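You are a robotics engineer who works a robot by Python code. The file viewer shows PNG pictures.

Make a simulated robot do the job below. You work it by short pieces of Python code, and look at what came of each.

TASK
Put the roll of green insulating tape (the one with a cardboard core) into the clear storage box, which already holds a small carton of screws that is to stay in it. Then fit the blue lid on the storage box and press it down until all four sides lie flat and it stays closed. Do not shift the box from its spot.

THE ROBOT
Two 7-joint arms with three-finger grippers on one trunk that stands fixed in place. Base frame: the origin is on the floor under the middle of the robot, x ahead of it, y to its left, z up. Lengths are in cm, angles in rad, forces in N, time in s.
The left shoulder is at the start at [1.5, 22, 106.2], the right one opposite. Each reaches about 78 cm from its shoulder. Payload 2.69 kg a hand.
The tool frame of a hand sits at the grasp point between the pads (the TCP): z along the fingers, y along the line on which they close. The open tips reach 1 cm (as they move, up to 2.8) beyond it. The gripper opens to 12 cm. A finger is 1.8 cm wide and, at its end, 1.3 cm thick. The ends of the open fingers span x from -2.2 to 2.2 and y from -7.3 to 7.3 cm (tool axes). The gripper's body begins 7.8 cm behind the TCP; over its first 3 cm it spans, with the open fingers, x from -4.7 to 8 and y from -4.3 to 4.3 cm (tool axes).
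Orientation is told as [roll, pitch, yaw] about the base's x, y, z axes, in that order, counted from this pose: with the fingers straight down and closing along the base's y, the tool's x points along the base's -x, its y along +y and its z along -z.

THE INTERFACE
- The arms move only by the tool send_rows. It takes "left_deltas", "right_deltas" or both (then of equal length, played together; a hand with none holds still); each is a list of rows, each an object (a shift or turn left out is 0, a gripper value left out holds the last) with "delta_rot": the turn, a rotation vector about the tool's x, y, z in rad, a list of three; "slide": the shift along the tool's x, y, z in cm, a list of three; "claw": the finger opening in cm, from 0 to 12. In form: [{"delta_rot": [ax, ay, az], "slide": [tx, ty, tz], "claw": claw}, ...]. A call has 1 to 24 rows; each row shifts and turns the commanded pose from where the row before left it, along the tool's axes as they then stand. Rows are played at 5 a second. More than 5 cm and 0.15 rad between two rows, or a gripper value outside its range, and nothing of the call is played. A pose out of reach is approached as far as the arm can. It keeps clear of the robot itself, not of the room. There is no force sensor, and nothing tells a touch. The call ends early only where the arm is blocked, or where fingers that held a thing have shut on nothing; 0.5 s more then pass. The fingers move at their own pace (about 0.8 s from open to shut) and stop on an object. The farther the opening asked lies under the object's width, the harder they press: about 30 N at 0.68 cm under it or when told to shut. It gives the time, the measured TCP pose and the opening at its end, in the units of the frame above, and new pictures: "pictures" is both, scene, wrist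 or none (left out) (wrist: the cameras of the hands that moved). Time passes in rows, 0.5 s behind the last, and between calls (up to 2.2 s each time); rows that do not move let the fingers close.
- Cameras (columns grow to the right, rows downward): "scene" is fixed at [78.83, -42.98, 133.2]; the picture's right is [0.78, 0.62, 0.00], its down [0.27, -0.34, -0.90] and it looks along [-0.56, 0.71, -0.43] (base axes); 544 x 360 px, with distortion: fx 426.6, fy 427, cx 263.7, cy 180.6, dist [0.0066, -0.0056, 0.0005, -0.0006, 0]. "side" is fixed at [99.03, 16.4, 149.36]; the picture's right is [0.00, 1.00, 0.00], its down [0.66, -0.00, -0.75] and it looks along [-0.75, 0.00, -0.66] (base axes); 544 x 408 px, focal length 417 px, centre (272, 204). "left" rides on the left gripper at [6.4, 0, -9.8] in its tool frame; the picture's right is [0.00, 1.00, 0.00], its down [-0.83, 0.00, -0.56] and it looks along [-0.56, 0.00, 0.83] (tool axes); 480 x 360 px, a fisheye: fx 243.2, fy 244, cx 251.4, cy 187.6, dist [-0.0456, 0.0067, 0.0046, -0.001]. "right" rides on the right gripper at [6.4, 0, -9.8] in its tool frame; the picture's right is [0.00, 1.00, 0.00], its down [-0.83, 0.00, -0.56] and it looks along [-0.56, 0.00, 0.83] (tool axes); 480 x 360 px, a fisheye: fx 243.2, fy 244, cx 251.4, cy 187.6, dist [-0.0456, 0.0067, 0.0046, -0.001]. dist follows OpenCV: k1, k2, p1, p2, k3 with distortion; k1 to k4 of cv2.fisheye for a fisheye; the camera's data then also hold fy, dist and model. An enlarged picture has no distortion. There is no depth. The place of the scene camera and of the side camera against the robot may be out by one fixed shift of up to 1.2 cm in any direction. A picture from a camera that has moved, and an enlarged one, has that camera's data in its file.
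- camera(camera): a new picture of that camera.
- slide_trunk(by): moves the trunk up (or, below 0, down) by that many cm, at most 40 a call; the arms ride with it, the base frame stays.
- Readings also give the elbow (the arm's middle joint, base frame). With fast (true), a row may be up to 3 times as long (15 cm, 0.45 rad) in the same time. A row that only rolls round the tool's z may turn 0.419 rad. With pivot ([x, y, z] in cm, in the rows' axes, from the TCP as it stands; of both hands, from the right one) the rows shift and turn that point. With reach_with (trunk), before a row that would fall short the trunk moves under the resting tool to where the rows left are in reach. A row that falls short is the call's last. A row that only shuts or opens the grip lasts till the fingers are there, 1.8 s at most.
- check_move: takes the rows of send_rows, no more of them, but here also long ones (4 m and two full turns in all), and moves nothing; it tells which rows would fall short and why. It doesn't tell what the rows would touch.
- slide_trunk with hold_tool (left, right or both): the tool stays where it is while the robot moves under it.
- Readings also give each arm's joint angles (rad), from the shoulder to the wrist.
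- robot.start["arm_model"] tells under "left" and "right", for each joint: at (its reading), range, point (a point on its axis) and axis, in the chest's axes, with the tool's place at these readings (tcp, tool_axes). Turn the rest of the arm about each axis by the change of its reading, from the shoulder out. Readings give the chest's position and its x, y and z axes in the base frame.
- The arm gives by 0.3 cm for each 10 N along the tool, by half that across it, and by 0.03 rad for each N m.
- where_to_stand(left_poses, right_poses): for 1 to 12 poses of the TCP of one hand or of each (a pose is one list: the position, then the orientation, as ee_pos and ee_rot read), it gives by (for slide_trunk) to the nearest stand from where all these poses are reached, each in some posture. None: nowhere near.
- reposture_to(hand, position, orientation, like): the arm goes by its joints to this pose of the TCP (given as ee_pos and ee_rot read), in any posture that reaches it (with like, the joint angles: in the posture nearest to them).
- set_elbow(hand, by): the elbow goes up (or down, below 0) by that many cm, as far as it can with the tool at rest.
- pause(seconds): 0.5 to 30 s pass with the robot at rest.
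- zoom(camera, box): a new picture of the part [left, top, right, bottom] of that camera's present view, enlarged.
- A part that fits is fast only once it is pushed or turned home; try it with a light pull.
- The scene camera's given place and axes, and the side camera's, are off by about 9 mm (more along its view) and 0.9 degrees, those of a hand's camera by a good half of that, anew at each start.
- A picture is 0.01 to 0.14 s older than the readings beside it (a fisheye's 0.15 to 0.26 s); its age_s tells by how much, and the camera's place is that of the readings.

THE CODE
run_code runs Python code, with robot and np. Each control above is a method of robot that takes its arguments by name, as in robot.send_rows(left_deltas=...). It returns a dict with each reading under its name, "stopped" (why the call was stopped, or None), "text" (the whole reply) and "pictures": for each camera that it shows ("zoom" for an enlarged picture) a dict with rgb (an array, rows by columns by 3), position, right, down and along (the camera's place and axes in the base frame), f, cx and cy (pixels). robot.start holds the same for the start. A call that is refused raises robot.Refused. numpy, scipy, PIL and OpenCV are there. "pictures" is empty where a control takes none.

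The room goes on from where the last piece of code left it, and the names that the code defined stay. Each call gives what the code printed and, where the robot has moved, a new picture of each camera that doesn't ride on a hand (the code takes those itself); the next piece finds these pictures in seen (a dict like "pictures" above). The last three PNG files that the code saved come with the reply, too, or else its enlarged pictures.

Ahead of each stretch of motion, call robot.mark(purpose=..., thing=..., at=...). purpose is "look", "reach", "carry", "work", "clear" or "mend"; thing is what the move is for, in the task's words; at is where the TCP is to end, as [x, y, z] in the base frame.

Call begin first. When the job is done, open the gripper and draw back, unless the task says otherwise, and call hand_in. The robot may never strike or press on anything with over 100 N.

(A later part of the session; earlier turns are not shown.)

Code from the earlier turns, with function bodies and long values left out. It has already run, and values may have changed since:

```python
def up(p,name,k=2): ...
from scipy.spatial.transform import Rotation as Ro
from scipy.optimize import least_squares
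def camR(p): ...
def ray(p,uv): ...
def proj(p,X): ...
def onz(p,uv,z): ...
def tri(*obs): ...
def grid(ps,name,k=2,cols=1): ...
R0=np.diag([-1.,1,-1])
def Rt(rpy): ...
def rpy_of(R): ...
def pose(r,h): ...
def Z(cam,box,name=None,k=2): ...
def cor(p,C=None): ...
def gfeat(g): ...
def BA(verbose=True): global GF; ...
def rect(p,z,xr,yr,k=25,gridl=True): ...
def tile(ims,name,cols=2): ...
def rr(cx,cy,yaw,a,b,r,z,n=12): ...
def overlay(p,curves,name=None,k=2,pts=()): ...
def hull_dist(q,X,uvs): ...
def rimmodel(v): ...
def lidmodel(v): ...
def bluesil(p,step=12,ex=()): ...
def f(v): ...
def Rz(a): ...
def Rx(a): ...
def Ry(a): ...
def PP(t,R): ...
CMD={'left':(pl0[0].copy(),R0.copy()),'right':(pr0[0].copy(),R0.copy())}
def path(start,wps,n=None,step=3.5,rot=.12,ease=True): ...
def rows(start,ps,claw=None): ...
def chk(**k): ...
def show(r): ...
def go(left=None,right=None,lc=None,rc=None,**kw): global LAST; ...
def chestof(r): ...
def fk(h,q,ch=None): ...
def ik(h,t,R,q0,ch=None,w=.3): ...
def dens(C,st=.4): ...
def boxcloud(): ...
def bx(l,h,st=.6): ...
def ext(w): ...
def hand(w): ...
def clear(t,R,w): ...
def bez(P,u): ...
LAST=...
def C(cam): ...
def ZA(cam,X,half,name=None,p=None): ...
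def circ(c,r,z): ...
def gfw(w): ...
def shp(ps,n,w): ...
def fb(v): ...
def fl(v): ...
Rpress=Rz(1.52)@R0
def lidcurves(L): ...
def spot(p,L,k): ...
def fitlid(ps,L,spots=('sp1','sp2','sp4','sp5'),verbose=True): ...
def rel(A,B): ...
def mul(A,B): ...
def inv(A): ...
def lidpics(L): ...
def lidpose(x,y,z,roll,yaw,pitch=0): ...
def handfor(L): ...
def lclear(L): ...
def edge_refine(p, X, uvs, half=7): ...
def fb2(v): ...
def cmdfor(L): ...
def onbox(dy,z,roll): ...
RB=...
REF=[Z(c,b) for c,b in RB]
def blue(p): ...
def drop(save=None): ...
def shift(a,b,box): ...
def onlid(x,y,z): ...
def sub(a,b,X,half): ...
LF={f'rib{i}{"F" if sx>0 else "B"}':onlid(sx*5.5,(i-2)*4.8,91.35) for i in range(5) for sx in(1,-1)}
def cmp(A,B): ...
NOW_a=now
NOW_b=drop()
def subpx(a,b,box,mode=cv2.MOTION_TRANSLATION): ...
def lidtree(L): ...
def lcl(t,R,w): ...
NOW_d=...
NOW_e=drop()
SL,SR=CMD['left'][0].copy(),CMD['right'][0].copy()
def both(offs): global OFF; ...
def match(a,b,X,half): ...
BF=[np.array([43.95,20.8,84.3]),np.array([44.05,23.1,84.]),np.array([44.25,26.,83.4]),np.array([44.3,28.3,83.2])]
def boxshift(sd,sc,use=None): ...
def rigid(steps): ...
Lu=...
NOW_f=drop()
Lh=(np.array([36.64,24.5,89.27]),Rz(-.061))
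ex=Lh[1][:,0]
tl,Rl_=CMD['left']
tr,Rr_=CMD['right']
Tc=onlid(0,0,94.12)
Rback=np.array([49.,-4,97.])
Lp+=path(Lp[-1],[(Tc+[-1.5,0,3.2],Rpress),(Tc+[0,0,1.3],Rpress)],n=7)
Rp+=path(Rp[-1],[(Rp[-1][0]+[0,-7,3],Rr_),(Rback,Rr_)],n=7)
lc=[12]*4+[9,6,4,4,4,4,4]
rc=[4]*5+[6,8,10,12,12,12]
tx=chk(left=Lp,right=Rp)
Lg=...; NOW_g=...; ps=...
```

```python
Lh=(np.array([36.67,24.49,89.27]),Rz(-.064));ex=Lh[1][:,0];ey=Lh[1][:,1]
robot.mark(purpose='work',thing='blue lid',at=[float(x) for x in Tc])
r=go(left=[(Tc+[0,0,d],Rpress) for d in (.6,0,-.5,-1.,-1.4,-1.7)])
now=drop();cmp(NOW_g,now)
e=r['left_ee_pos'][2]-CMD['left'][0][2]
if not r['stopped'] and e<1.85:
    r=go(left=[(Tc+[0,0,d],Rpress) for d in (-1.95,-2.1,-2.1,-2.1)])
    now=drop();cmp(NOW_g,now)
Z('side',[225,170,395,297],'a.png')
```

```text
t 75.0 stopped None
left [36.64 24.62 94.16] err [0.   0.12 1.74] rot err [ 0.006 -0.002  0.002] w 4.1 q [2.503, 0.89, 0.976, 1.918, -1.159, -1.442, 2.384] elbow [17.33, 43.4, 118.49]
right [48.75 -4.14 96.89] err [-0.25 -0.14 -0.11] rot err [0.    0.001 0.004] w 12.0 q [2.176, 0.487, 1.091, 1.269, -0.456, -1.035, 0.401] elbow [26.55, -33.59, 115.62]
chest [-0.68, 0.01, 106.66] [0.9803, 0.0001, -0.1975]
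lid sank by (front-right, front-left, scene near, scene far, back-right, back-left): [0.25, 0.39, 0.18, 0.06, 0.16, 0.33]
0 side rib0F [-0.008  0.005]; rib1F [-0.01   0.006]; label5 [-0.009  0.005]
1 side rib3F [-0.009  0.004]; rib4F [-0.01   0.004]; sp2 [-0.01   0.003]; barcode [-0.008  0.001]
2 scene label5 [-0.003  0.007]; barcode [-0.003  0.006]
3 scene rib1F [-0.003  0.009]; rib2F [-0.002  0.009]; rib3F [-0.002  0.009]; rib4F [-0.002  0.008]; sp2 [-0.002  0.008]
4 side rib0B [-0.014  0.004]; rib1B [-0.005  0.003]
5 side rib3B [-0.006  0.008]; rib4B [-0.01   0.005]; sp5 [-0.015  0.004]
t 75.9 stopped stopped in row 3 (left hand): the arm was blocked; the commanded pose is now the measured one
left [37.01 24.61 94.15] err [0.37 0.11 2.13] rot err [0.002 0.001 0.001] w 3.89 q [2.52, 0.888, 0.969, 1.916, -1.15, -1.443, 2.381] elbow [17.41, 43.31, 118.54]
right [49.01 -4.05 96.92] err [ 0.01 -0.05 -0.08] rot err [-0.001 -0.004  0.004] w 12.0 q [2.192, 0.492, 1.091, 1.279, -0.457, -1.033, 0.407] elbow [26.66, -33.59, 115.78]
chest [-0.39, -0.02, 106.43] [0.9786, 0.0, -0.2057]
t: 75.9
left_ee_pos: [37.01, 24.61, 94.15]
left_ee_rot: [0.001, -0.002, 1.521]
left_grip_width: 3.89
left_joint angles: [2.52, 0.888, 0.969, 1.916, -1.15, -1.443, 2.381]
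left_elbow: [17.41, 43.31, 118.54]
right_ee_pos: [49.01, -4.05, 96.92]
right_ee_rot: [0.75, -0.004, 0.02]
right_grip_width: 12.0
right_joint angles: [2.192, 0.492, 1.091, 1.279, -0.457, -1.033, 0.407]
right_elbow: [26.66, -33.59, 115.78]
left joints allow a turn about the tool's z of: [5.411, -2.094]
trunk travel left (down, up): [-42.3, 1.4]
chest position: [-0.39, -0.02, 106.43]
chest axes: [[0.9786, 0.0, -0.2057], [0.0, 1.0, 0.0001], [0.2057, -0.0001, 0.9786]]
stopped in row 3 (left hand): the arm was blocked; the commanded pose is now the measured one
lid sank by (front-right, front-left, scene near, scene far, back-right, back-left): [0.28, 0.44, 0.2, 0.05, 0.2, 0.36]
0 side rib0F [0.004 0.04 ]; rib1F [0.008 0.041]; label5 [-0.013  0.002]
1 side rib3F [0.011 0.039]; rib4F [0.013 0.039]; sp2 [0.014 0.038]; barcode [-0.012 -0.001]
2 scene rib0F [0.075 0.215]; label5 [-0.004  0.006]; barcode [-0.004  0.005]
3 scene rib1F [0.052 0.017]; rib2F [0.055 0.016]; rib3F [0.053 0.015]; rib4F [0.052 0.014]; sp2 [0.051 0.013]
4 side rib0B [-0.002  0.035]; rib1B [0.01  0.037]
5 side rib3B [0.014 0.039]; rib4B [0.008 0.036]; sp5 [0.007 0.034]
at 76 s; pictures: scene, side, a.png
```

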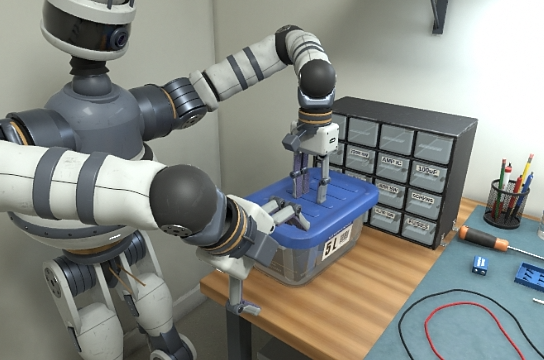

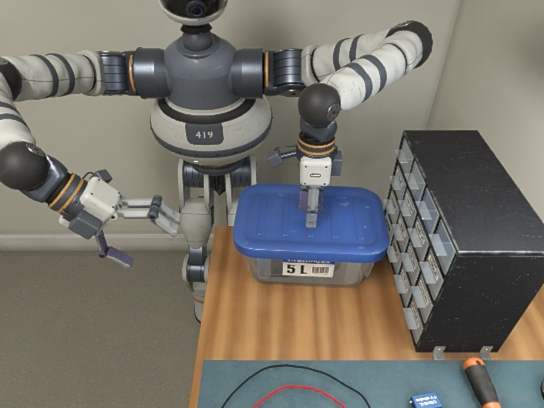

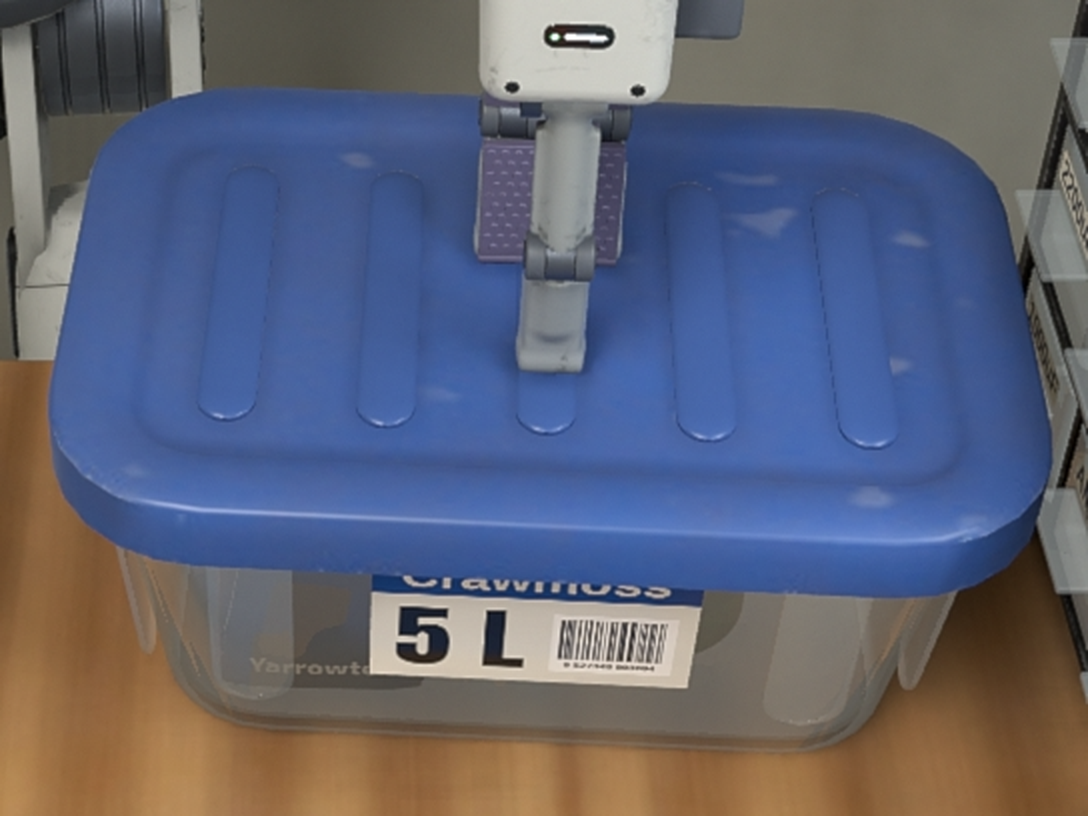

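```python
NOW_h=now
CMD['left']=pose(LAST,'left');CMD['right']=pose(LAST,'right')
tl,Rl_=CMD['left']
robot.mark(purpose='clear',thing='blue lid',at=[float(x) for x in tl+[0,0,2.6]])
r=go(left=[(tl+[0,0,d],Rl_) for d in (.5,1.6,2.6)])
NOW_i=drop();cmp(NOW_g,NOW_i)
def relpose(A,B):
    out=[]
    c0=np.array([36.4,24.55,0])
    for keys in ([k for k in LF if k[:3]=='rib' or k[:2]=='sp'],None):
        Xs=[LF[k] for k in keys] if keys else BF+[np.array([40.6,10.1,88.3])]
        ob=[]
        for a,b in zip(A,B):
            for X in Xs:
                try: d,c=match(a,b,X,1.0)
                except Exception: continue
                if c>.9: ob.append((cor(a),X,d))
        def f(v): return np.concatenate([proj(q,Rz(v[3])@(X-c0)+c0+v[:3])-proj(q,X)-d for q,X,d in ob]+([[1e3*v[2]]] if keys is None else []))
        o=least_squares(f,np.zeros(4),loss='cauchy',f_scale=.2);out.append((o.x,len(ob)))
    d=out[0][0]-out[1][0];return f'lid on box: x {d[0]:.3f} y {d[1]:.3f} z {d[2]:.3f} yaw {d[3]:.4f}; box {out[1][0]} n {out[0][1]},{out[1][1]}'
for n,B in dict(a=NOW_a,b=NOW_b,d=NOW_d,g=NOW_g,h=NOW_h,i=NOW_i).items(): print(n,relpose(REF,B))
```

```text
t 77.7 stopped None
left [36.81 24.57 96.69] err [-0.2  -0.04 -0.06] rot err [ 0.002 -0.    -0.001] w 3.89 q [2.562, 0.874, 0.979, 1.885, -1.105, -1.489, 2.361] elbow [16.93, 42.93, 119.25]
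right [48.98 -4.03 96.92] err [-0.03  0.02  0.  ] rot err [0. 0. 0.] w 12.0 q [2.183, 0.489, 1.091, 1.274, -0.457, -1.033, 0.403] elbow [26.57, -33.68, 115.8]
chest [-0.55, 0.09, 106.69] [0.9797, 0.0, -0.2003]
lid sank by (front-right, front-left, scene near, scene far, back-right, back-left): [0.27, 0.44, 0.2, 0.03, 0.19, 0.36]
0 side rib0F [0.004 0.038]; rib1F [0.009 0.038]; label5 [-0.012  0.002]
1 side rib3F [0.011 0.036]; rib4F [0.014 0.037]; sp2 [0.011 0.034]; barcode [-0.011 -0.001]
2 scene rib0F [-0.004  0.074]; label5 [-0.004  0.006]; barcode [-0.004  0.005]
3 scene rib1F [0.049 0.015]; rib2F [0.05  0.014]; rib3F [0.05  0.014]; rib4F [0.05  0.013]; sp2 [0.049 0.014]
4 side rib0B [0.005 0.031]; rib1B [0.007 0.033]
5 side rib3B [0.014 0.034]; rib4B [0.011 0.034]; sp5 [0.01  0.033]
a lid on box: x 0.009 y -0.049 z 0.000 yaw 0.0000; box [-0.002 -0.02  -0.    -0.   ] n 42,8
b lid on box: x 0.062 y -0.052 z 0.000 yaw 0.0002; box [ 0.009 -0.041  0.    -0.   ] n 38,8
d lid on box: x 0.075 y -0.094 z 0.072 yaw 0.0014; box [ 0.009 -0.039 -0.    -0.   ] n 27,5
g lid on box: x -0.187 y -0.014 z 0.048 yaw -0.0026; box [ 0.249 -0.074 -0.    -0.008] n 37,8
h lid on box: x -0.102 y -0.024 z 0.115 yaw 0.0013; box [ 0.244 -0.12  -0.    -0.003] n 38,8
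i lid on box: x -0.207 y 0.002 z 0.035 yaw -0.0011; box [ 0.252 -0.08   0.    -0.008] n 37,8
at 78 s; pictures: scene, side, 413_zoom.png, 414_zoom.png, 415_zoom.png
```

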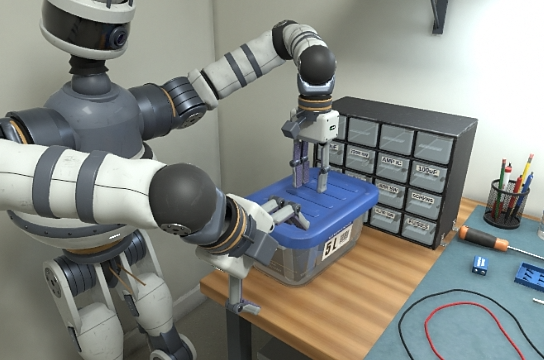

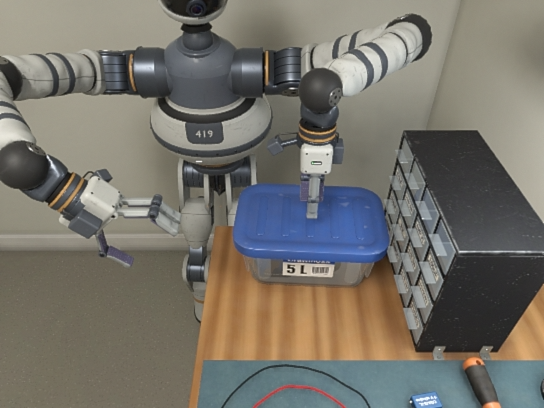

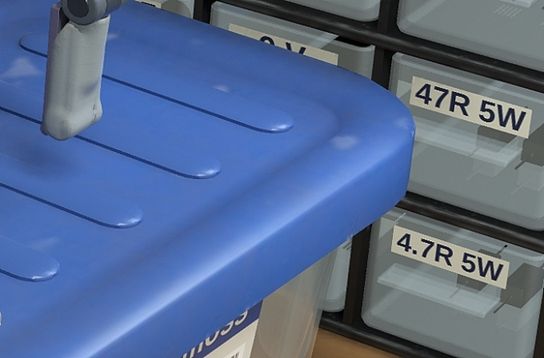

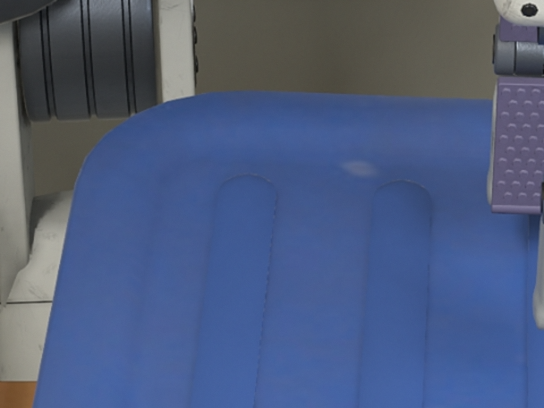

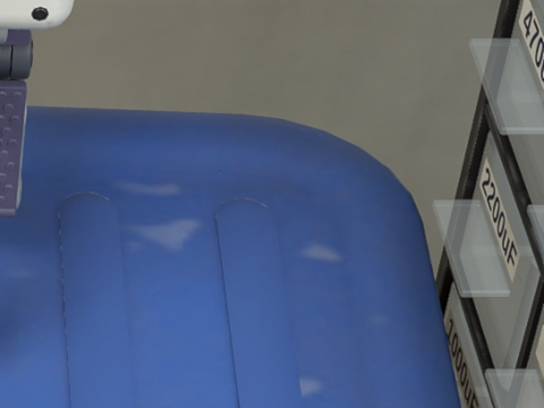

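```python
def relpose(A,B):
    out=[]
    c0=np.array([36.4,24.55,0])
    for keys in ([k for k in LF if k[:3]=='rib' or k[:2]=='sp'],None):
        Xs=[LF[k] for k in keys] if keys else BF+[np.array([40.6,10.1,88.3])]
        ob=[]
        for a,b in zip(A,B):
            for X in Xs:
                u,v=proj(cor(a),X);H,W=a['rgb'].shape[:2]
                if not(40<u<W-40 and 40<v<H-40): continue
                try: d,c=match(a,b,X,1.0)
                except Exception: continue
                if c>.85: ob.append((cor(a),X,d))
        def f(v): return np.concatenate([proj(q,Rz(v[3])@(X-c0)+c0+v[:3])-proj(q,X)-d for q,X,d in ob]+([[1e3*v[2]]] if keys is None else []))
        o=least_squares(f,np.zeros(4));o=least_squares(f,o.x,loss='soft_l1',f_scale=.1);o=least_squares(f,o.x,loss='cauchy',f_scale=.15);out.append((o.x,len(ob),round(np.median(np.abs(o.fun)),2)))
    d=out[0][0]-out[1][0];return f'lid on box: x {d[0]:.3f} y {d[1]:.3f} z {d[2]:.3f} yaw {d[3]:.4f}; box {out[1][0]} n {out[0][1:]},{out[1][1:]}'
for n,B in dict(a=NOW_a,b=NOW_b,d=NOW_d,e=NOW_e,g=NOW_g,h=NOW_h,i=NOW_i).items(): print(n,relpose(REF,B))
```

```text
a lid on box: x 0.008 y -0.051 z 0.002 yaw 0.0001; box [-0.002 -0.019 -0.    -0.001] n (14, np.float64(0.03)),(5, np.float64(0.01))
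b lid on box: x 0.065 y -0.055 z 0.001 yaw 0.0005; box [ 0.009 -0.04   0.    -0.   ] n (13, np.float64(0.03)),(5, np.float64(0.01))
d lid on box: x 0.078 y -0.088 z 0.001 yaw 0.0012; box [ 0.008 -0.038 -0.    -0.   ] n (9, np.float64(0.1)),(4, np.float64(0.06))
e lid on box: x 0.102 y -0.099 z 0.085 yaw 0.0014; box [ 0.182 -0.062 -0.    -0.004] n (9, np.float64(0.08)),(5, np.float64(0.05))
g lid on box: x 0.026 y -0.030 z -0.000 yaw -0.0038; box [ 0.249 -0.075 -0.    -0.007] n (11, np.float64(0.05)),(7, np.float64(0.07))
h lid on box: x 0.091 y 0.021 z 0.002 yaw -0.0083; box [ 0.241 -0.122 -0.    -0.003] n (11, np.float64(0.04)),(6, np.float64(0.16))
i lid on box: x 0.077 y -0.012 z 0.001 yaw -0.0038; box [ 0.251 -0.088 -0.    -0.007] n (11, np.float64(0.05)),(7, np.float64(0.09))
at 78 s; pictures: none, as the robot has not moved
```

```python
Lh=(np.array([36.72,24.5,89.27]),Rz(-.064));ex=Lh[1][:,0];ey=Lh[1][:,1]
Tc=onlid(.15,0,94.15)
robot.mark(purpose='work',thing='blue lid',at=[float(x) for x in Tc])
r=go(left=[(Tc+[0,0,d],Rpress) for d in (1.6,.6,0,-.4,-.8,-1.1,-1.3,-1.3,-1.3,-1.3)])
NOW_j=drop();print('loaded',relpose(NOW_i,NOW_j))
r=go(left=[(Tc+[0,0,d],Rpress) for d in (-1.,-.6,-.2,.2,.9,2.)])
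if r['stopped']: CMD['left']=pose(LAST,'left');CMD['right']=pose(LAST,'right')
NOW_k=drop();print('unloaded',relpose(NOW_i,NOW_k))
Z('side',[225,170,395,297],'a.png')
```

```text
t 79.7 stopped None
left [36.78 24.48 94.08] err [-0.09 -0.01  1.23] rot err [0.006 0.001 0.001] w 4.07 q [2.51, 0.881, 0.965, 1.913, -1.15, -1.438, 2.381] elbow [17.58, 42.97, 118.71]
right [48.96 -4.05 96.66] err [-0.05  0.   -0.26] rot err [ 0.001  0.007 -0.002] w 12.0 q [2.178, 0.489, 1.089, 1.271, -0.456, -1.033, 0.401] elbow [26.93, -33.32, 115.56]
chest [-0.69, -0.08, 106.61] [0.98, 0.0001, -0.199]
lid sank by (front-right, front-left, scene near, scene far, back-right, back-left): [0.28, 0.44, 0.22, 0.05, 0.2, 0.36]
loaded lid on box: x -0.001 y 0.002 z -0.003 yaw -0.0001; box [ 0.003 -0.011 -0.     0.   ] n (14, np.float64(0.03)),(7, np.float64(0.04))
t 81.3 stopped None
left [36.61 24.46 95.94] err [-0.26 -0.03 -0.21] rot err [ 0.003 -0.001  0.001] w 3.88 q [2.56, 0.878, 0.97, 1.902, -1.112, -1.471, 2.372] elbow [17.08, 43.12, 119.35]
right [48.99 -3.9  97.02] err [-0.02  0.15  0.1 ] rot err [ 0.001  0.    -0.001] w 12.0 q [2.187, 0.49, 1.091, 1.276, -0.457, -1.033, 0.405] elbow [26.61, -33.23, 115.48]
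chest [-0.61, 0.02, 106.5] [0.9795, 0.0, -0.2016]
lid sank by (front-right, front-left, scene near, scene far, back-right, back-left): [0.28, 0.45, 0.22, 0.05, 0.19, 0.37]
unloaded lid on box: x 0.003 y -0.005 z -0.001 yaw -0.0002; box [ 0.003 -0.014  0.     0.   ] n (14, np.float64(0.02)),(7, np.float64(0.02))
at 81 s; pictures: scene, side, a.png
```

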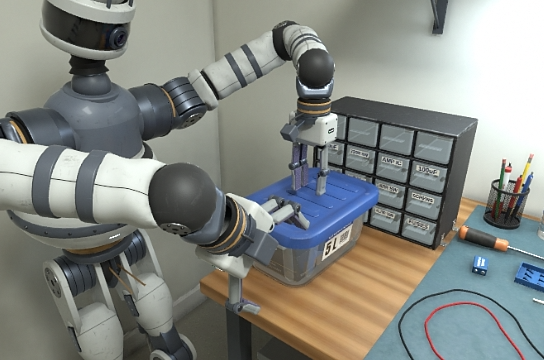

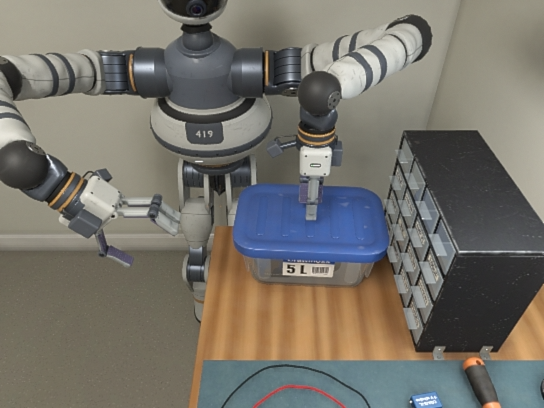

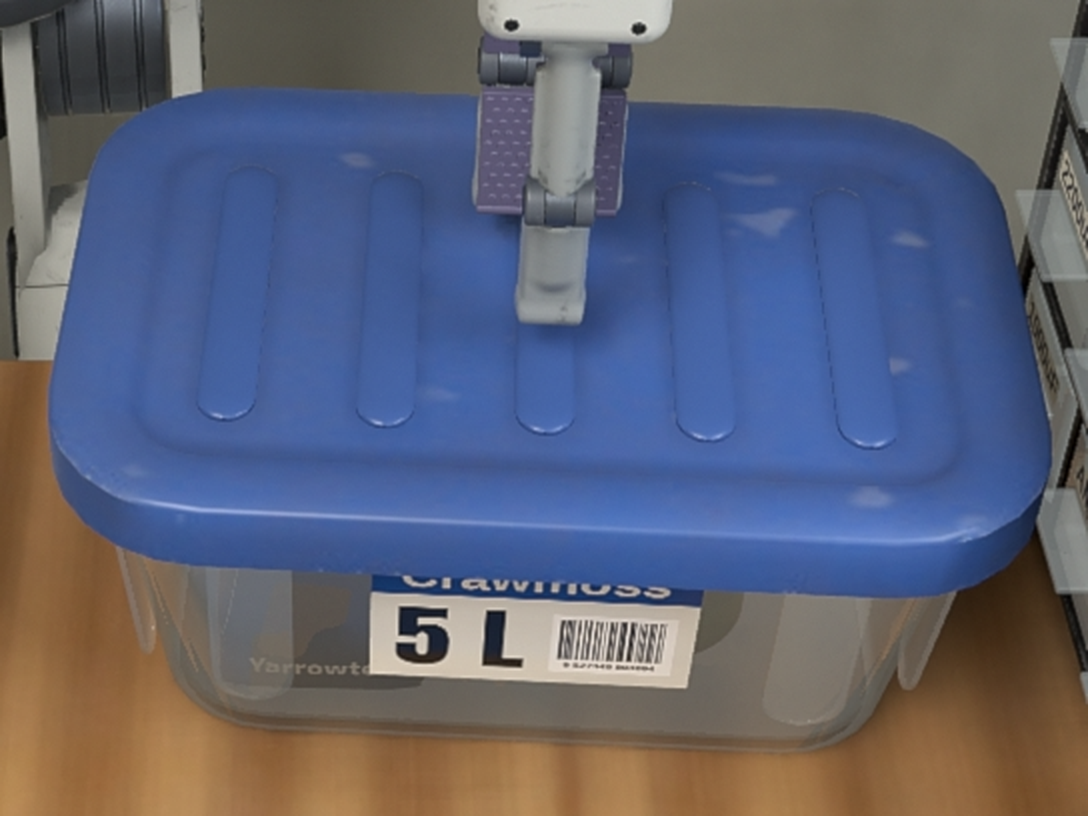

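```python
Pt=onlid(9.83+3.25,9,92.75)
robot.mark(purpose='work',thing='blue lid (light check that it holds)',at=[float(x) for x in Pt])
Lp=path(CMD['left'],[(Pt+ex*.6+[0,0,3.6],Rpress),(Pt+ex*1.1+[0,0,1.8],Rpress),(Pt+ex*.7,Rpress)],n=8)
LT=lidtree(Lh);tx=chk(left=Lp);print(tx,[lcl(t,R,4) for t,R in Lp])
if 'every' in tx:
    r=go(left=Lp)
    e=(pose(r,'left')[0]-CMD['left'][0])@ex
    r=go(left=[(Pt+ex*(d-e),Rpress) for d in (.4,.2,.05,-.1,-.2)])
    NOW_l=drop();print('nudged',relpose(NOW_k,NOW_l));cmp(NOW_k,NOW_l)
    Z('scene',[290,160,420,260],'a.png')
```

```text
every row is in reach [1.89, 1.71, 1.8, 1.78, 1.78, 1.83, 1.0, 0.64]
t 84.1 stopped None
left [50.89 32.69 92.6 ] err [-0.157  0.09  -0.15 ] rot err [0.003 0.001 0.001] w 3.88 q [2.231, 0.642, 0.96, 1.059, -1.101, -1.485, 1.803] elbow [24.45, 37.5, 115.81]
right [49.05 -4.01 96.76] err [ 0.04  0.04 -0.16] rot err [ 0.001  0.002 -0.001] w 12.0 q [2.178, 0.49, 1.094, 1.272, -0.461, -1.033, 0.405] elbow [26.96, -33.3, 115.61]
chest [-0.65, 0.03, 106.54] [0.9799, 0.0, -0.1995]
t 85.2 stopped None
left [50.26 32.48 92.47] err [-0.052 -0.167 -0.28 ] rot err [0.003 0.001 0.001] w 3.88 q [2.248, 0.663, 0.951, 1.11, -1.105, -1.477, 1.827] elbow [24.05, 38.09, 115.75]
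right [49.06 -4.   96.73] err [ 0.05  0.05 -0.19] rot err [ 0.001  0.002 -0.001] w 12.0 q [2.178, 0.489, 1.094, 1.272, -0.461, -1.033, 0.405] elbow [26.96, -33.3, 115.61]
chest [-0.64, 0.03, 106.54] [0.9799, 0.0, -0.1997]
lid sank by (front-right, front-left, scene near, scene far, back-right, back-left): [0.24, 0.27, 0.17, 0.1, 0.14, 0.21]
nudged lid on box: x -0.122 y -0.015 z -0.007 yaw 0.0030; box [-0.001 -0.007 -0.     0.001] n (9, np.float64(0.13)),(7, np.float64(0.04))
0 side rib0F [-0.004 -0.049]; rib1F [-0.014 -0.065]; label5 [ 0.    -0.001]
1 side barcode [ 0.    -0.001]
2 scene rib0F [0.029 0.19 ]; label5 [-0.    -0.001]; barcode [ 0. -0.]
3 scene rib1F [-0.083 -0.022]; rib2F [-0.106 -0.028]; rib3F [-0.128 -0.035]; rib4F [-0.159 -0.047]
4 side rib0B [-0.039 -0.049]; rib1B [-0.038 -0.066]
5 side
at 85 s; pictures: scene, side, a.png
```

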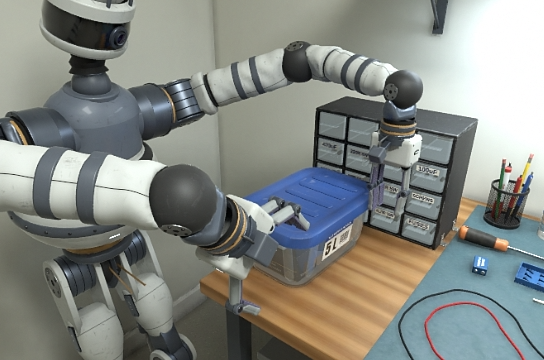

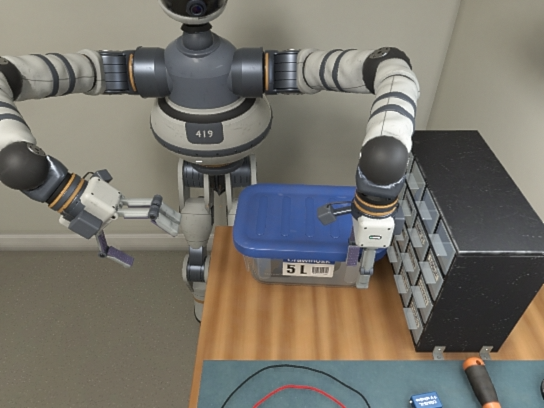

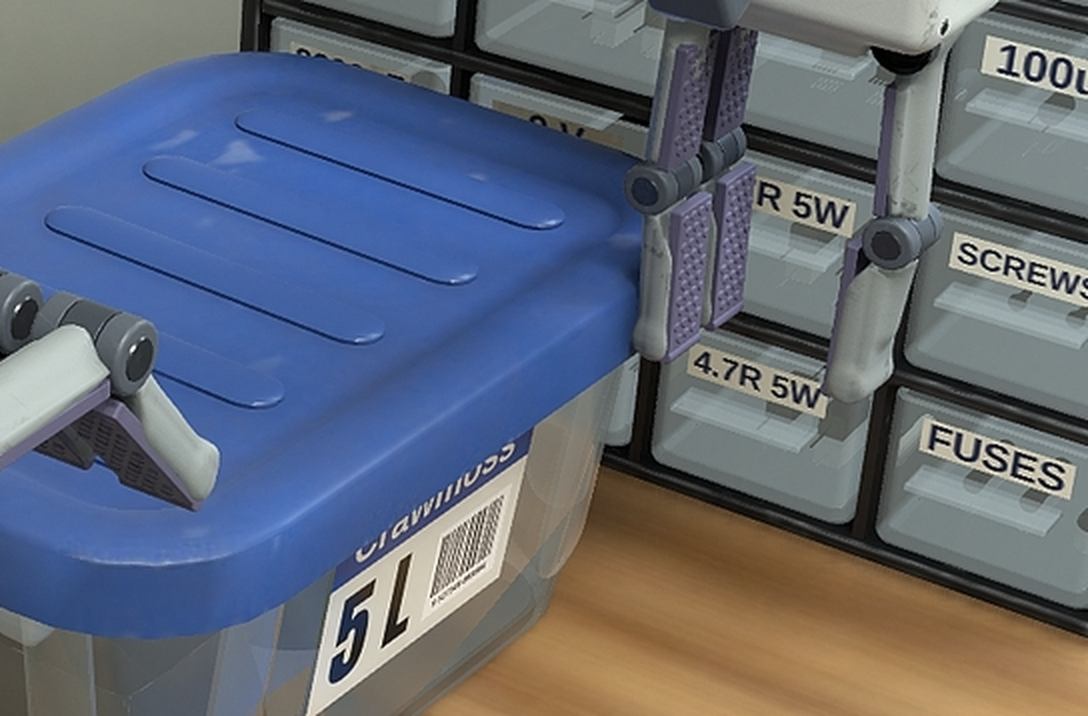

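```python
LZ2=Z('left',[260,100,380,220])
r=go(left=[(Pt+ex*(d-e),Rpress) for d in (.2,.7)])
NOW_m=drop();print('after',relpose(NOW_k,NOW_m));cmp(NOW_l,NOW_m);print(relpose(REF,NOW_m))
LZ3=Z('left',[260,100,380,220]);up(LZ2,'a.png')
```

```text
t 86.0 stopped None
left [51.11 32.45 92.68] err [-0.1  -0.14 -0.07] rot err [0.003 0.001 0.002] w 3.88 q [2.225, 0.63, 0.955, 1.04, -1.091, -1.487, 1.796] elbow [24.66, 37.25, 115.52]
right [49.06 -4.   96.73] err [ 0.05  0.05 -0.19] rot err [-0.001  0.004 -0.001] w 12.0 q [2.178, 0.489, 1.094, 1.272, -0.461, -1.033, 0.405] elbow [26.96, -33.3, 115.61]
chest [-0.64, 0.03, 106.54] [0.9798, 0.0, -0.1997]
lid sank by (front-right, front-left, scene near, scene far, back-right, back-left): [0.24, 0.28, 0.16, 0.1, 0.14, 0.21]
after lid on box: x -0.118 y -0.016 z -0.000 yaw 0.0030; box [-0.001 -0.005 -0.     0.001] n (9, np.float64(0.13)),(7, np.float64(0.05))
0 side rib0F [-0.002 -0.004]; rib1F [ 0.001 -0.003]; label5 [0. 0.]
1 side rib3F [ 0.002 -0.001]; barcode [0. 0.]
2 scene rib0F [ 0.004 -0.003]; label5 [-0.     0.001]; barcode [-0.  0.]
3 scene rib1F [ 0.005 -0.006]; rib2F [ 0.004 -0.007]; rib3F [ 0.005 -0.007]; rib4F [ 0.012 -0.003]; rib4B [ 0.007 -0.008]; sp5 [ 0.008 -0.008]
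4 side rib0B [ 0.001 -0.001]; rib1B [-0.    -0.005]
5 side 
lid on box: x -0.039 y -0.053 z 0.002 yaw 0.0014; box [ 0.255 -0.095  0.    -0.008] n (9, np.float64(0.07)),(7, np.float64(0.07))
at 86 s; pictures: scene, side, a.png
```

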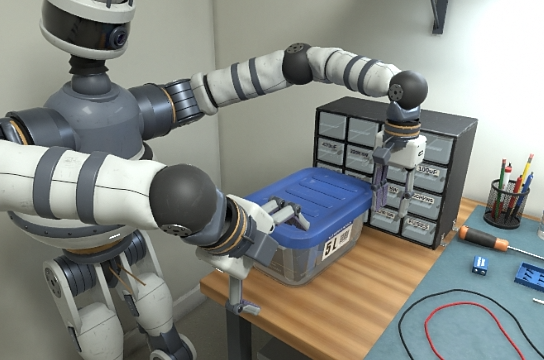

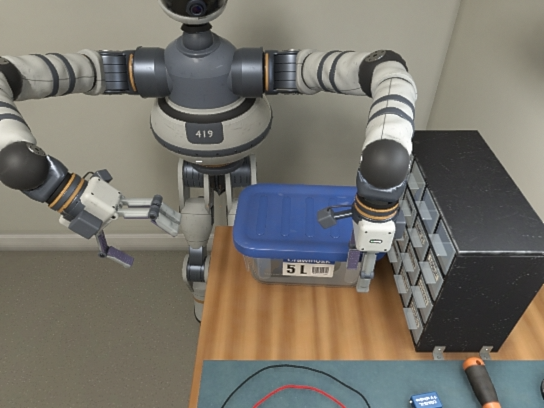

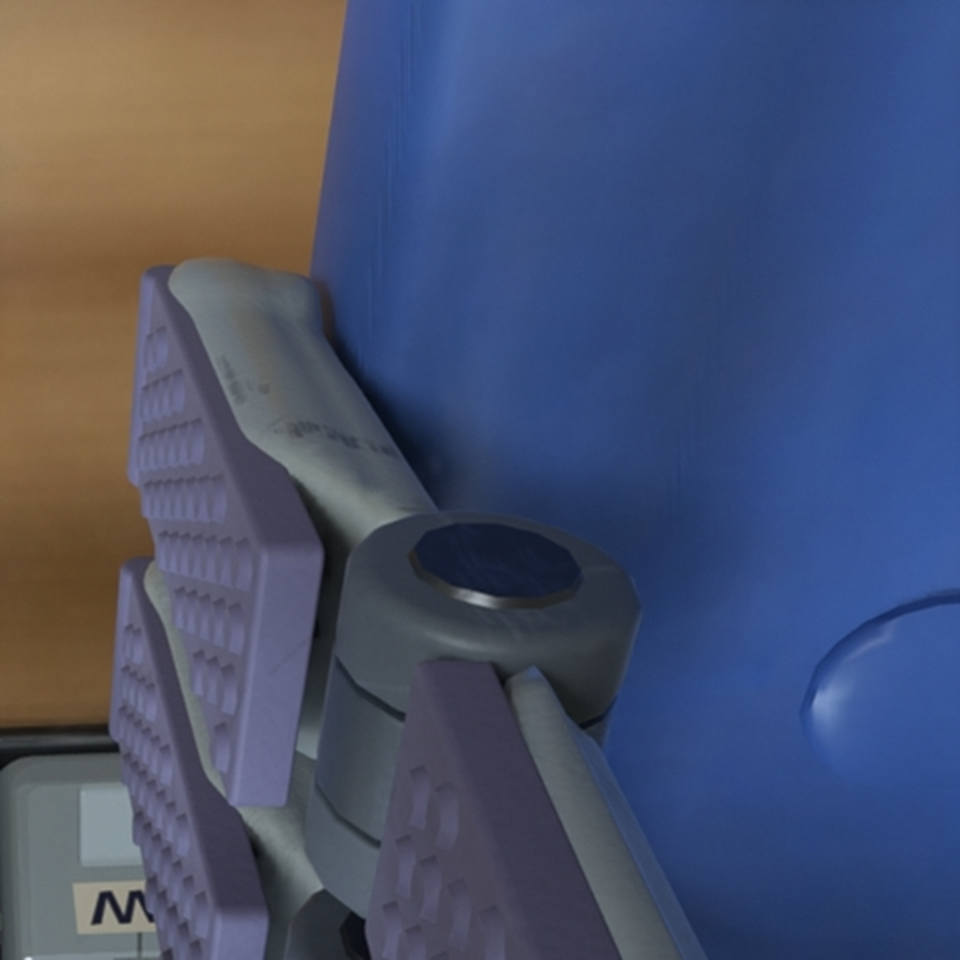

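```python
Lh=(np.array([36.62,24.45,89.27]),Rz(-.061));ex=Lh[1][:,0];ey=Lh[1][:,1];LT=lidtree(Lh)
RsL=Ro.from_rotvec(-.2*ey).as_matrix()@Rz(1.512)@R0
TsL=onlid(-9.83-.22,0,90.45)-RsL@[0,6.,.9]
RsR=Rz(.012)@Rx(np.pi/2-.82)@R0;TsR=onlid(9.83-.22,0,90.5)-RsR@[2.2,2.65,2.15]
tl=CMD['left'][0]
Lp=path(CMD['left'],[(tl+[.1,0,3.6],Rpress),(tl+[-3.5,-1.5,5.2],Rpress),(TsL-ex*.6+[0,0,4.8],RsL),(TsL-ex*1.2+[0,0,2.5],RsL),(TsL-ex*.8,RsL)],n=12)
Rp=path(CMD['right'],[(TsR+ex*2-ey*6+[0,0,4],RsR),(TsR+ex*1.2,RsR)],n=12)
lc=[4,4,6,8,10]+[12]*7;rc=[10,8,6]+[4]*9
ds=(.4,.1,-.1,-.24)
Lp+=[(TsL-ex*d,RsL) for d in ds];Rp+=[(TsR+ex*d,RsR) for d in (.65,.3,0,-.24)];lc+=[12]*4;rc+=[4]*4
tx=chk(left=Lp+[(TsL+[0,0,8],RsL)],right=Rp+[(TsR+[0,0,8],RsR)])
print(tx,[lcl(t,R,w) for (t,R),w in zip(Lp,lc)],[lcl(t,R,w) for (t,R),w in zip(Rp,rc)])
if 'every' in tx:
    robot.mark(purpose='mend',thing='blue lid',at=[float(x) for x in TsR])
    r=go(left=Lp,right=Rp,lc=lc,rc=rc)
    print('squeeze give',((pose(r,'right')[0]-CMD['right'][0])-(pose(r,'left')[0]-CMD['left'][0]))@ex)
    NOW_n=drop();print(relpose(NOW_m,NOW_n))
    Z('left',[320,120,460,260],'a.png');Z('side',[225,170,395,297],'c.png')
```

```text
every row is in reach [1.02, 2.35, 3.43, 3.94, 4.22, 4.72, 4.31, 3.8, 3.58, 2.95, 1.3, 1.0, 0.6, 0.31, 0.13, 0.08] [11.02, 8.99, 7.2, 5.65, 4.51, 3.72, 3.21, 2.72, 2.12, 1.43, 1.06, 0.92, 0.37, 0.09, 0.1, 0.11]
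t 89.7 stopped None
left [32.15 24.67 92.31] err [-0.37  -0.044 -0.214] rot err [0.003 0.011 0.002] w 12.01 q [2.627, 1.098, 0.904, 2.313, -1.388, -1.332, 2.608] elbow [12.91, 46.74, 116.98]
right [48.43 20.46 90.13] err [ 0.217 -0.041 -0.134] rot err [-0.004 -0.    -0.015] w 3.96 q [1.958, -0.241, 1.059, 0.7, -0.387, -0.876, 0.552] elbow [28.8, -12.61, 110.12]
chest [-0.58, 0.05, 106.76] [0.9804, 0.0, -0.1969]
squeeze give 0.5855191885539248
lid sank by (front-right, front-left, scene near, scene far, back-right, back-left): [-1.23, 0.27, 0.11, 0.0, 0.1, 0.2]
lid on box: x -0.037 y 0.011 z -0.007 yaw -0.0014; box [-0.003  0.001  0.    -0.   ] n (3, np.float64(0.04)),(3, np.float64(0.01))
at 90 s; pictures: scene, side, a.png, c.png
```

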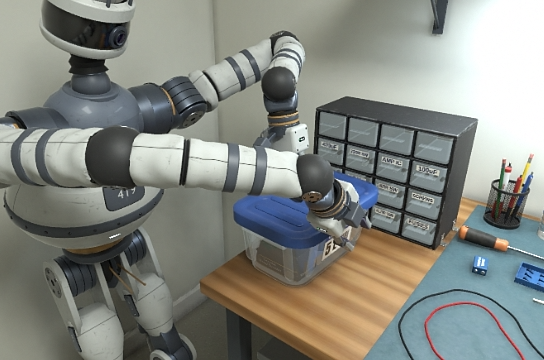

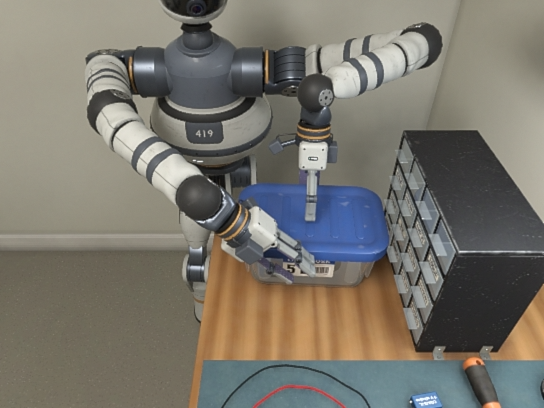

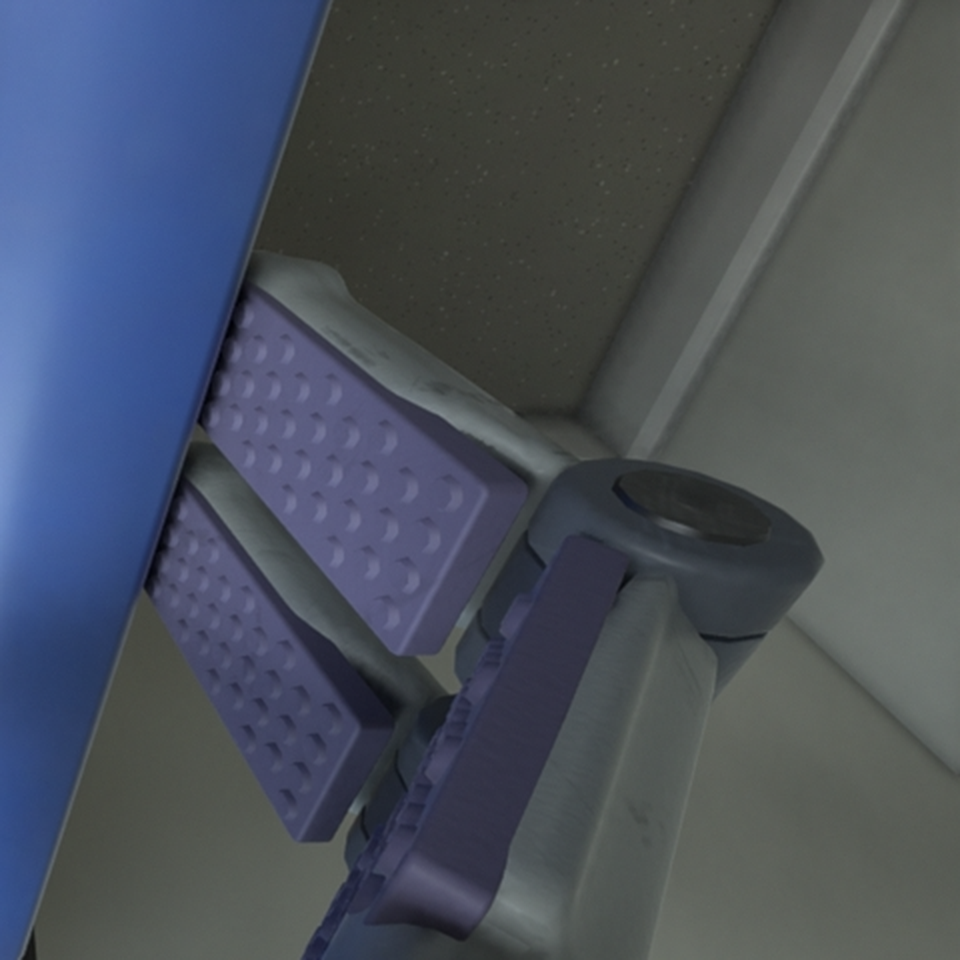

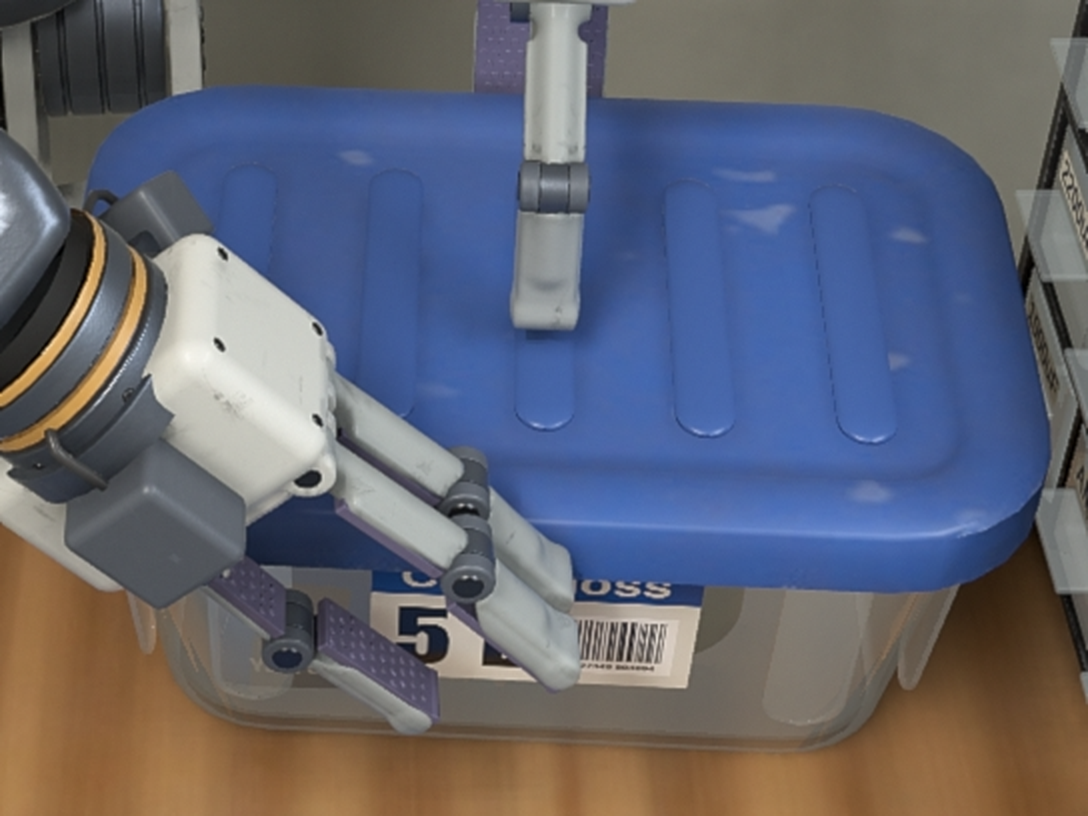

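```python
def track(A,B):
    o=[]
    for i,ks in ((1,('rib3F','rib4F','barcode')),(4,('rib1B',)),(5,('rib3B','rib4B')),(2,('rib0F','label5'))):
        for k in ks:
            try:
                d,c=match(A[i],B[i],LF[k],1.);q=cor(A[i]);o.append(f"{A[i]['cam'][:2]}.{k} {np.round(d*((LF[k]-q['position'])@q['along'])/q['f'],3)}")
            except Exception: pass
    print('; '.join(o))
for i in range(2):
    r=rigid([(0,0,.1,0)])
    now=[Z(c,b) for c,b in RB];track(NOW_n,now)
up(now[1],'a.png')
```

```text
t 90.4 stopped None
left [32.21 24.7  92.33] err [-0.31  -0.014 -0.294] rot err [ 0.004  0.01  -0.001] w 12.01 q [2.63, 1.098, 0.906, 2.309, -1.382, -1.335, 2.604] elbow [12.67, 46.6, 116.87]
right [48.59 20.45 90.31] err [ 0.377 -0.051 -0.054] rot err [-0.004 -0.    -0.015] w 3.96 q [1.958, -0.244, 1.061, 0.689, -0.386, -0.885, 0.55] elbow [28.97, -12.27, 110.25]
chest [-0.61, 0.06, 106.76] [0.9805, 0.0, -0.1965]
squeeze give 0.6877716833126156
si.rib3F [ 0.04  -0.096]; si.rib4F [ 0.046 -0.096]; si.barcode [-0.    -0.001]; si.rib1B [ 0.041 -0.09 ]; si.rib3B [ 0.049 -0.09 ]; si.rib4B [ 0.054 -0.098]; sc.rib0F [ 0.025 -0.132]; sc.label5 [-0.001 -0.   ]
t 90.9 stopped None
left [32.23 24.73 92.35] err [-0.29   0.016 -0.374] rot err [ 0.004  0.01  -0.001] w 12.01 q [2.63, 1.098, 0.906, 2.307, -1.382, -1.335, 2.601] elbow [12.67, 46.6, 116.87]
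right [48.62 20.46 90.35] err [ 0.407 -0.041 -0.114] rot err [-0.004  0.002 -0.015] w 3.96 q [1.958, -0.248, 1.061, 0.684, -0.386, -0.888, 0.55] elbow [29.01, -12.3, 109.97]
chest [-0.6, 0.06, 106.76] [0.9805, 0.0, -0.1966]
squeeze give 0.6989723276184189
si.rib3F [ 0.06  -0.098]; si.rib4F [ 0.072 -0.095]; si.barcode [-0.    -0.001]; si.rib1B [ 0.07  -0.097]; si.rib3B [ 0.083 -0.093]; si.rib4B [ 0.091 -0.094]; sc.rib0F [ 0.042 -0.158]; sc.label5 [-0.002  0.   ]
at 91 s; pictures: scene, side, a.png
```

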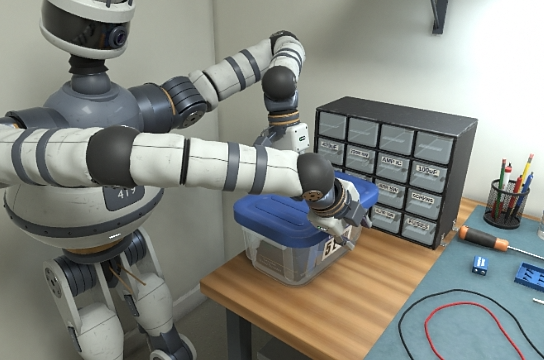

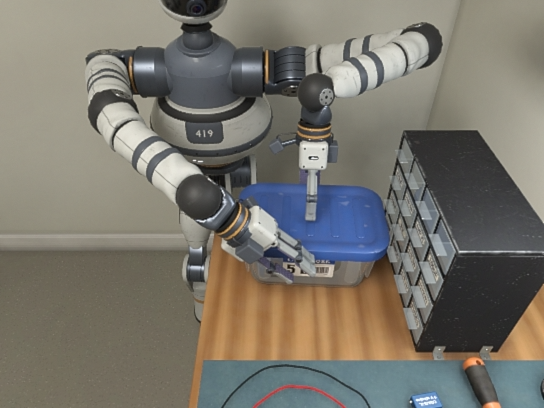

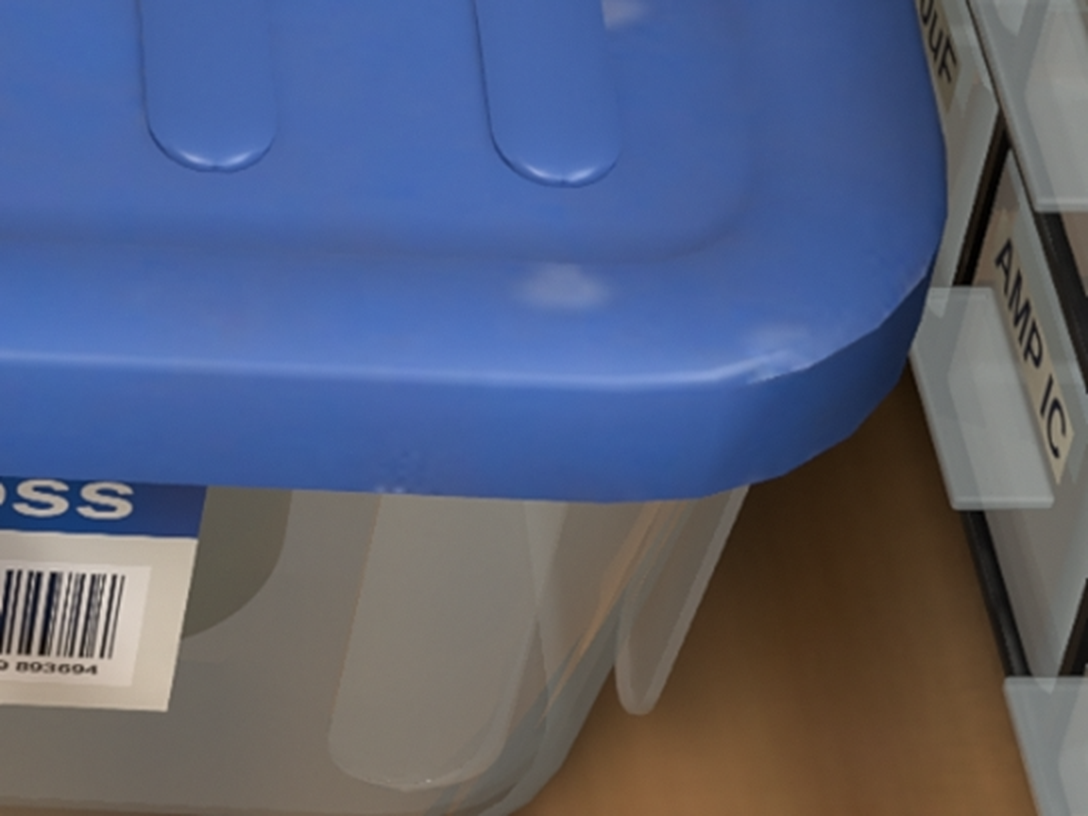

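```python
for i in range(2):
    r=rigid([(0,0,.15,0)])
    now=[Z(c,b) for c,b in RB];track(NOW_n,now)
up(now[1],'a.png')
```

```text
t 91.5 stopped None
left [32.31 24.69 92.67] err [-0.21  -0.024 -0.204] rot err [ 0.004  0.012 -0.001] w 12.01 q [2.635, 1.098, 0.909, 2.304, -1.375, -1.34, 2.597] elbow [12.35, 46.99, 116.87]
right [48.55 20.56 90.43] err [ 0.337  0.059 -0.184] rot err [-0.004 -0.    -0.017] w 3.96 q [1.963, -0.243, 1.061, 0.695, -0.386, -0.883, 0.553] elbow [28.67, -12.63, 110.18]
chest [-0.6, 0.05, 106.76] [0.9805, 0.0, -0.1966]
squeeze give 0.540716611330698
si.rib3F [ 0.057 -0.197]; si.rib4F [ 0.079 -0.188]; si.barcode [-0.    -0.002]; si.rib1B [ 0.073 -0.256]; si.rib3B [ 0.098 -0.25 ]; si.rib4B [ 0.119 -0.239]; sc.rib0F [ 0.042 -0.283]; sc.label5 [-0.003 -0.   ]
t 92.2 stopped None
left [32.24 24.67 92.71] err [-0.28  -0.044 -0.314] rot err [ 0.004  0.012 -0.001] w 12.01 q [2.618, 1.108, 0.944, 2.306, -1.374, -1.361, 2.599] elbow [12.61, 47.32, 116.22]
right [48.59 20.43 90.69] err [ 0.377 -0.071 -0.074] rot err [-0.004  0.002 -0.017] w 3.96 q [1.974, -0.239, 1.061, 0.703, -0.386, -0.881, 0.559] elbow [29.32, -12.72, 110.08]
chest [-0.53, 0.12, 106.56] [0.9796, 0.0, -0.2009]
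squeeze give 0.6572178592387499
si.rib3F [ 0.039 -0.278]; si.rib4F [ 0.065 -0.27 ]; si.barcode [-0.001 -0.003]; si.rib1B [ 0.048 -0.367]; si.rib3B [ 0.086 -0.351]; si.rib4B [ 0.106 -0.351]; sc.rib0F [ 0.022 -0.376]; sc.label5 [-0.005 -0.001]
at 92 s; pictures: scene, side, a.png
```

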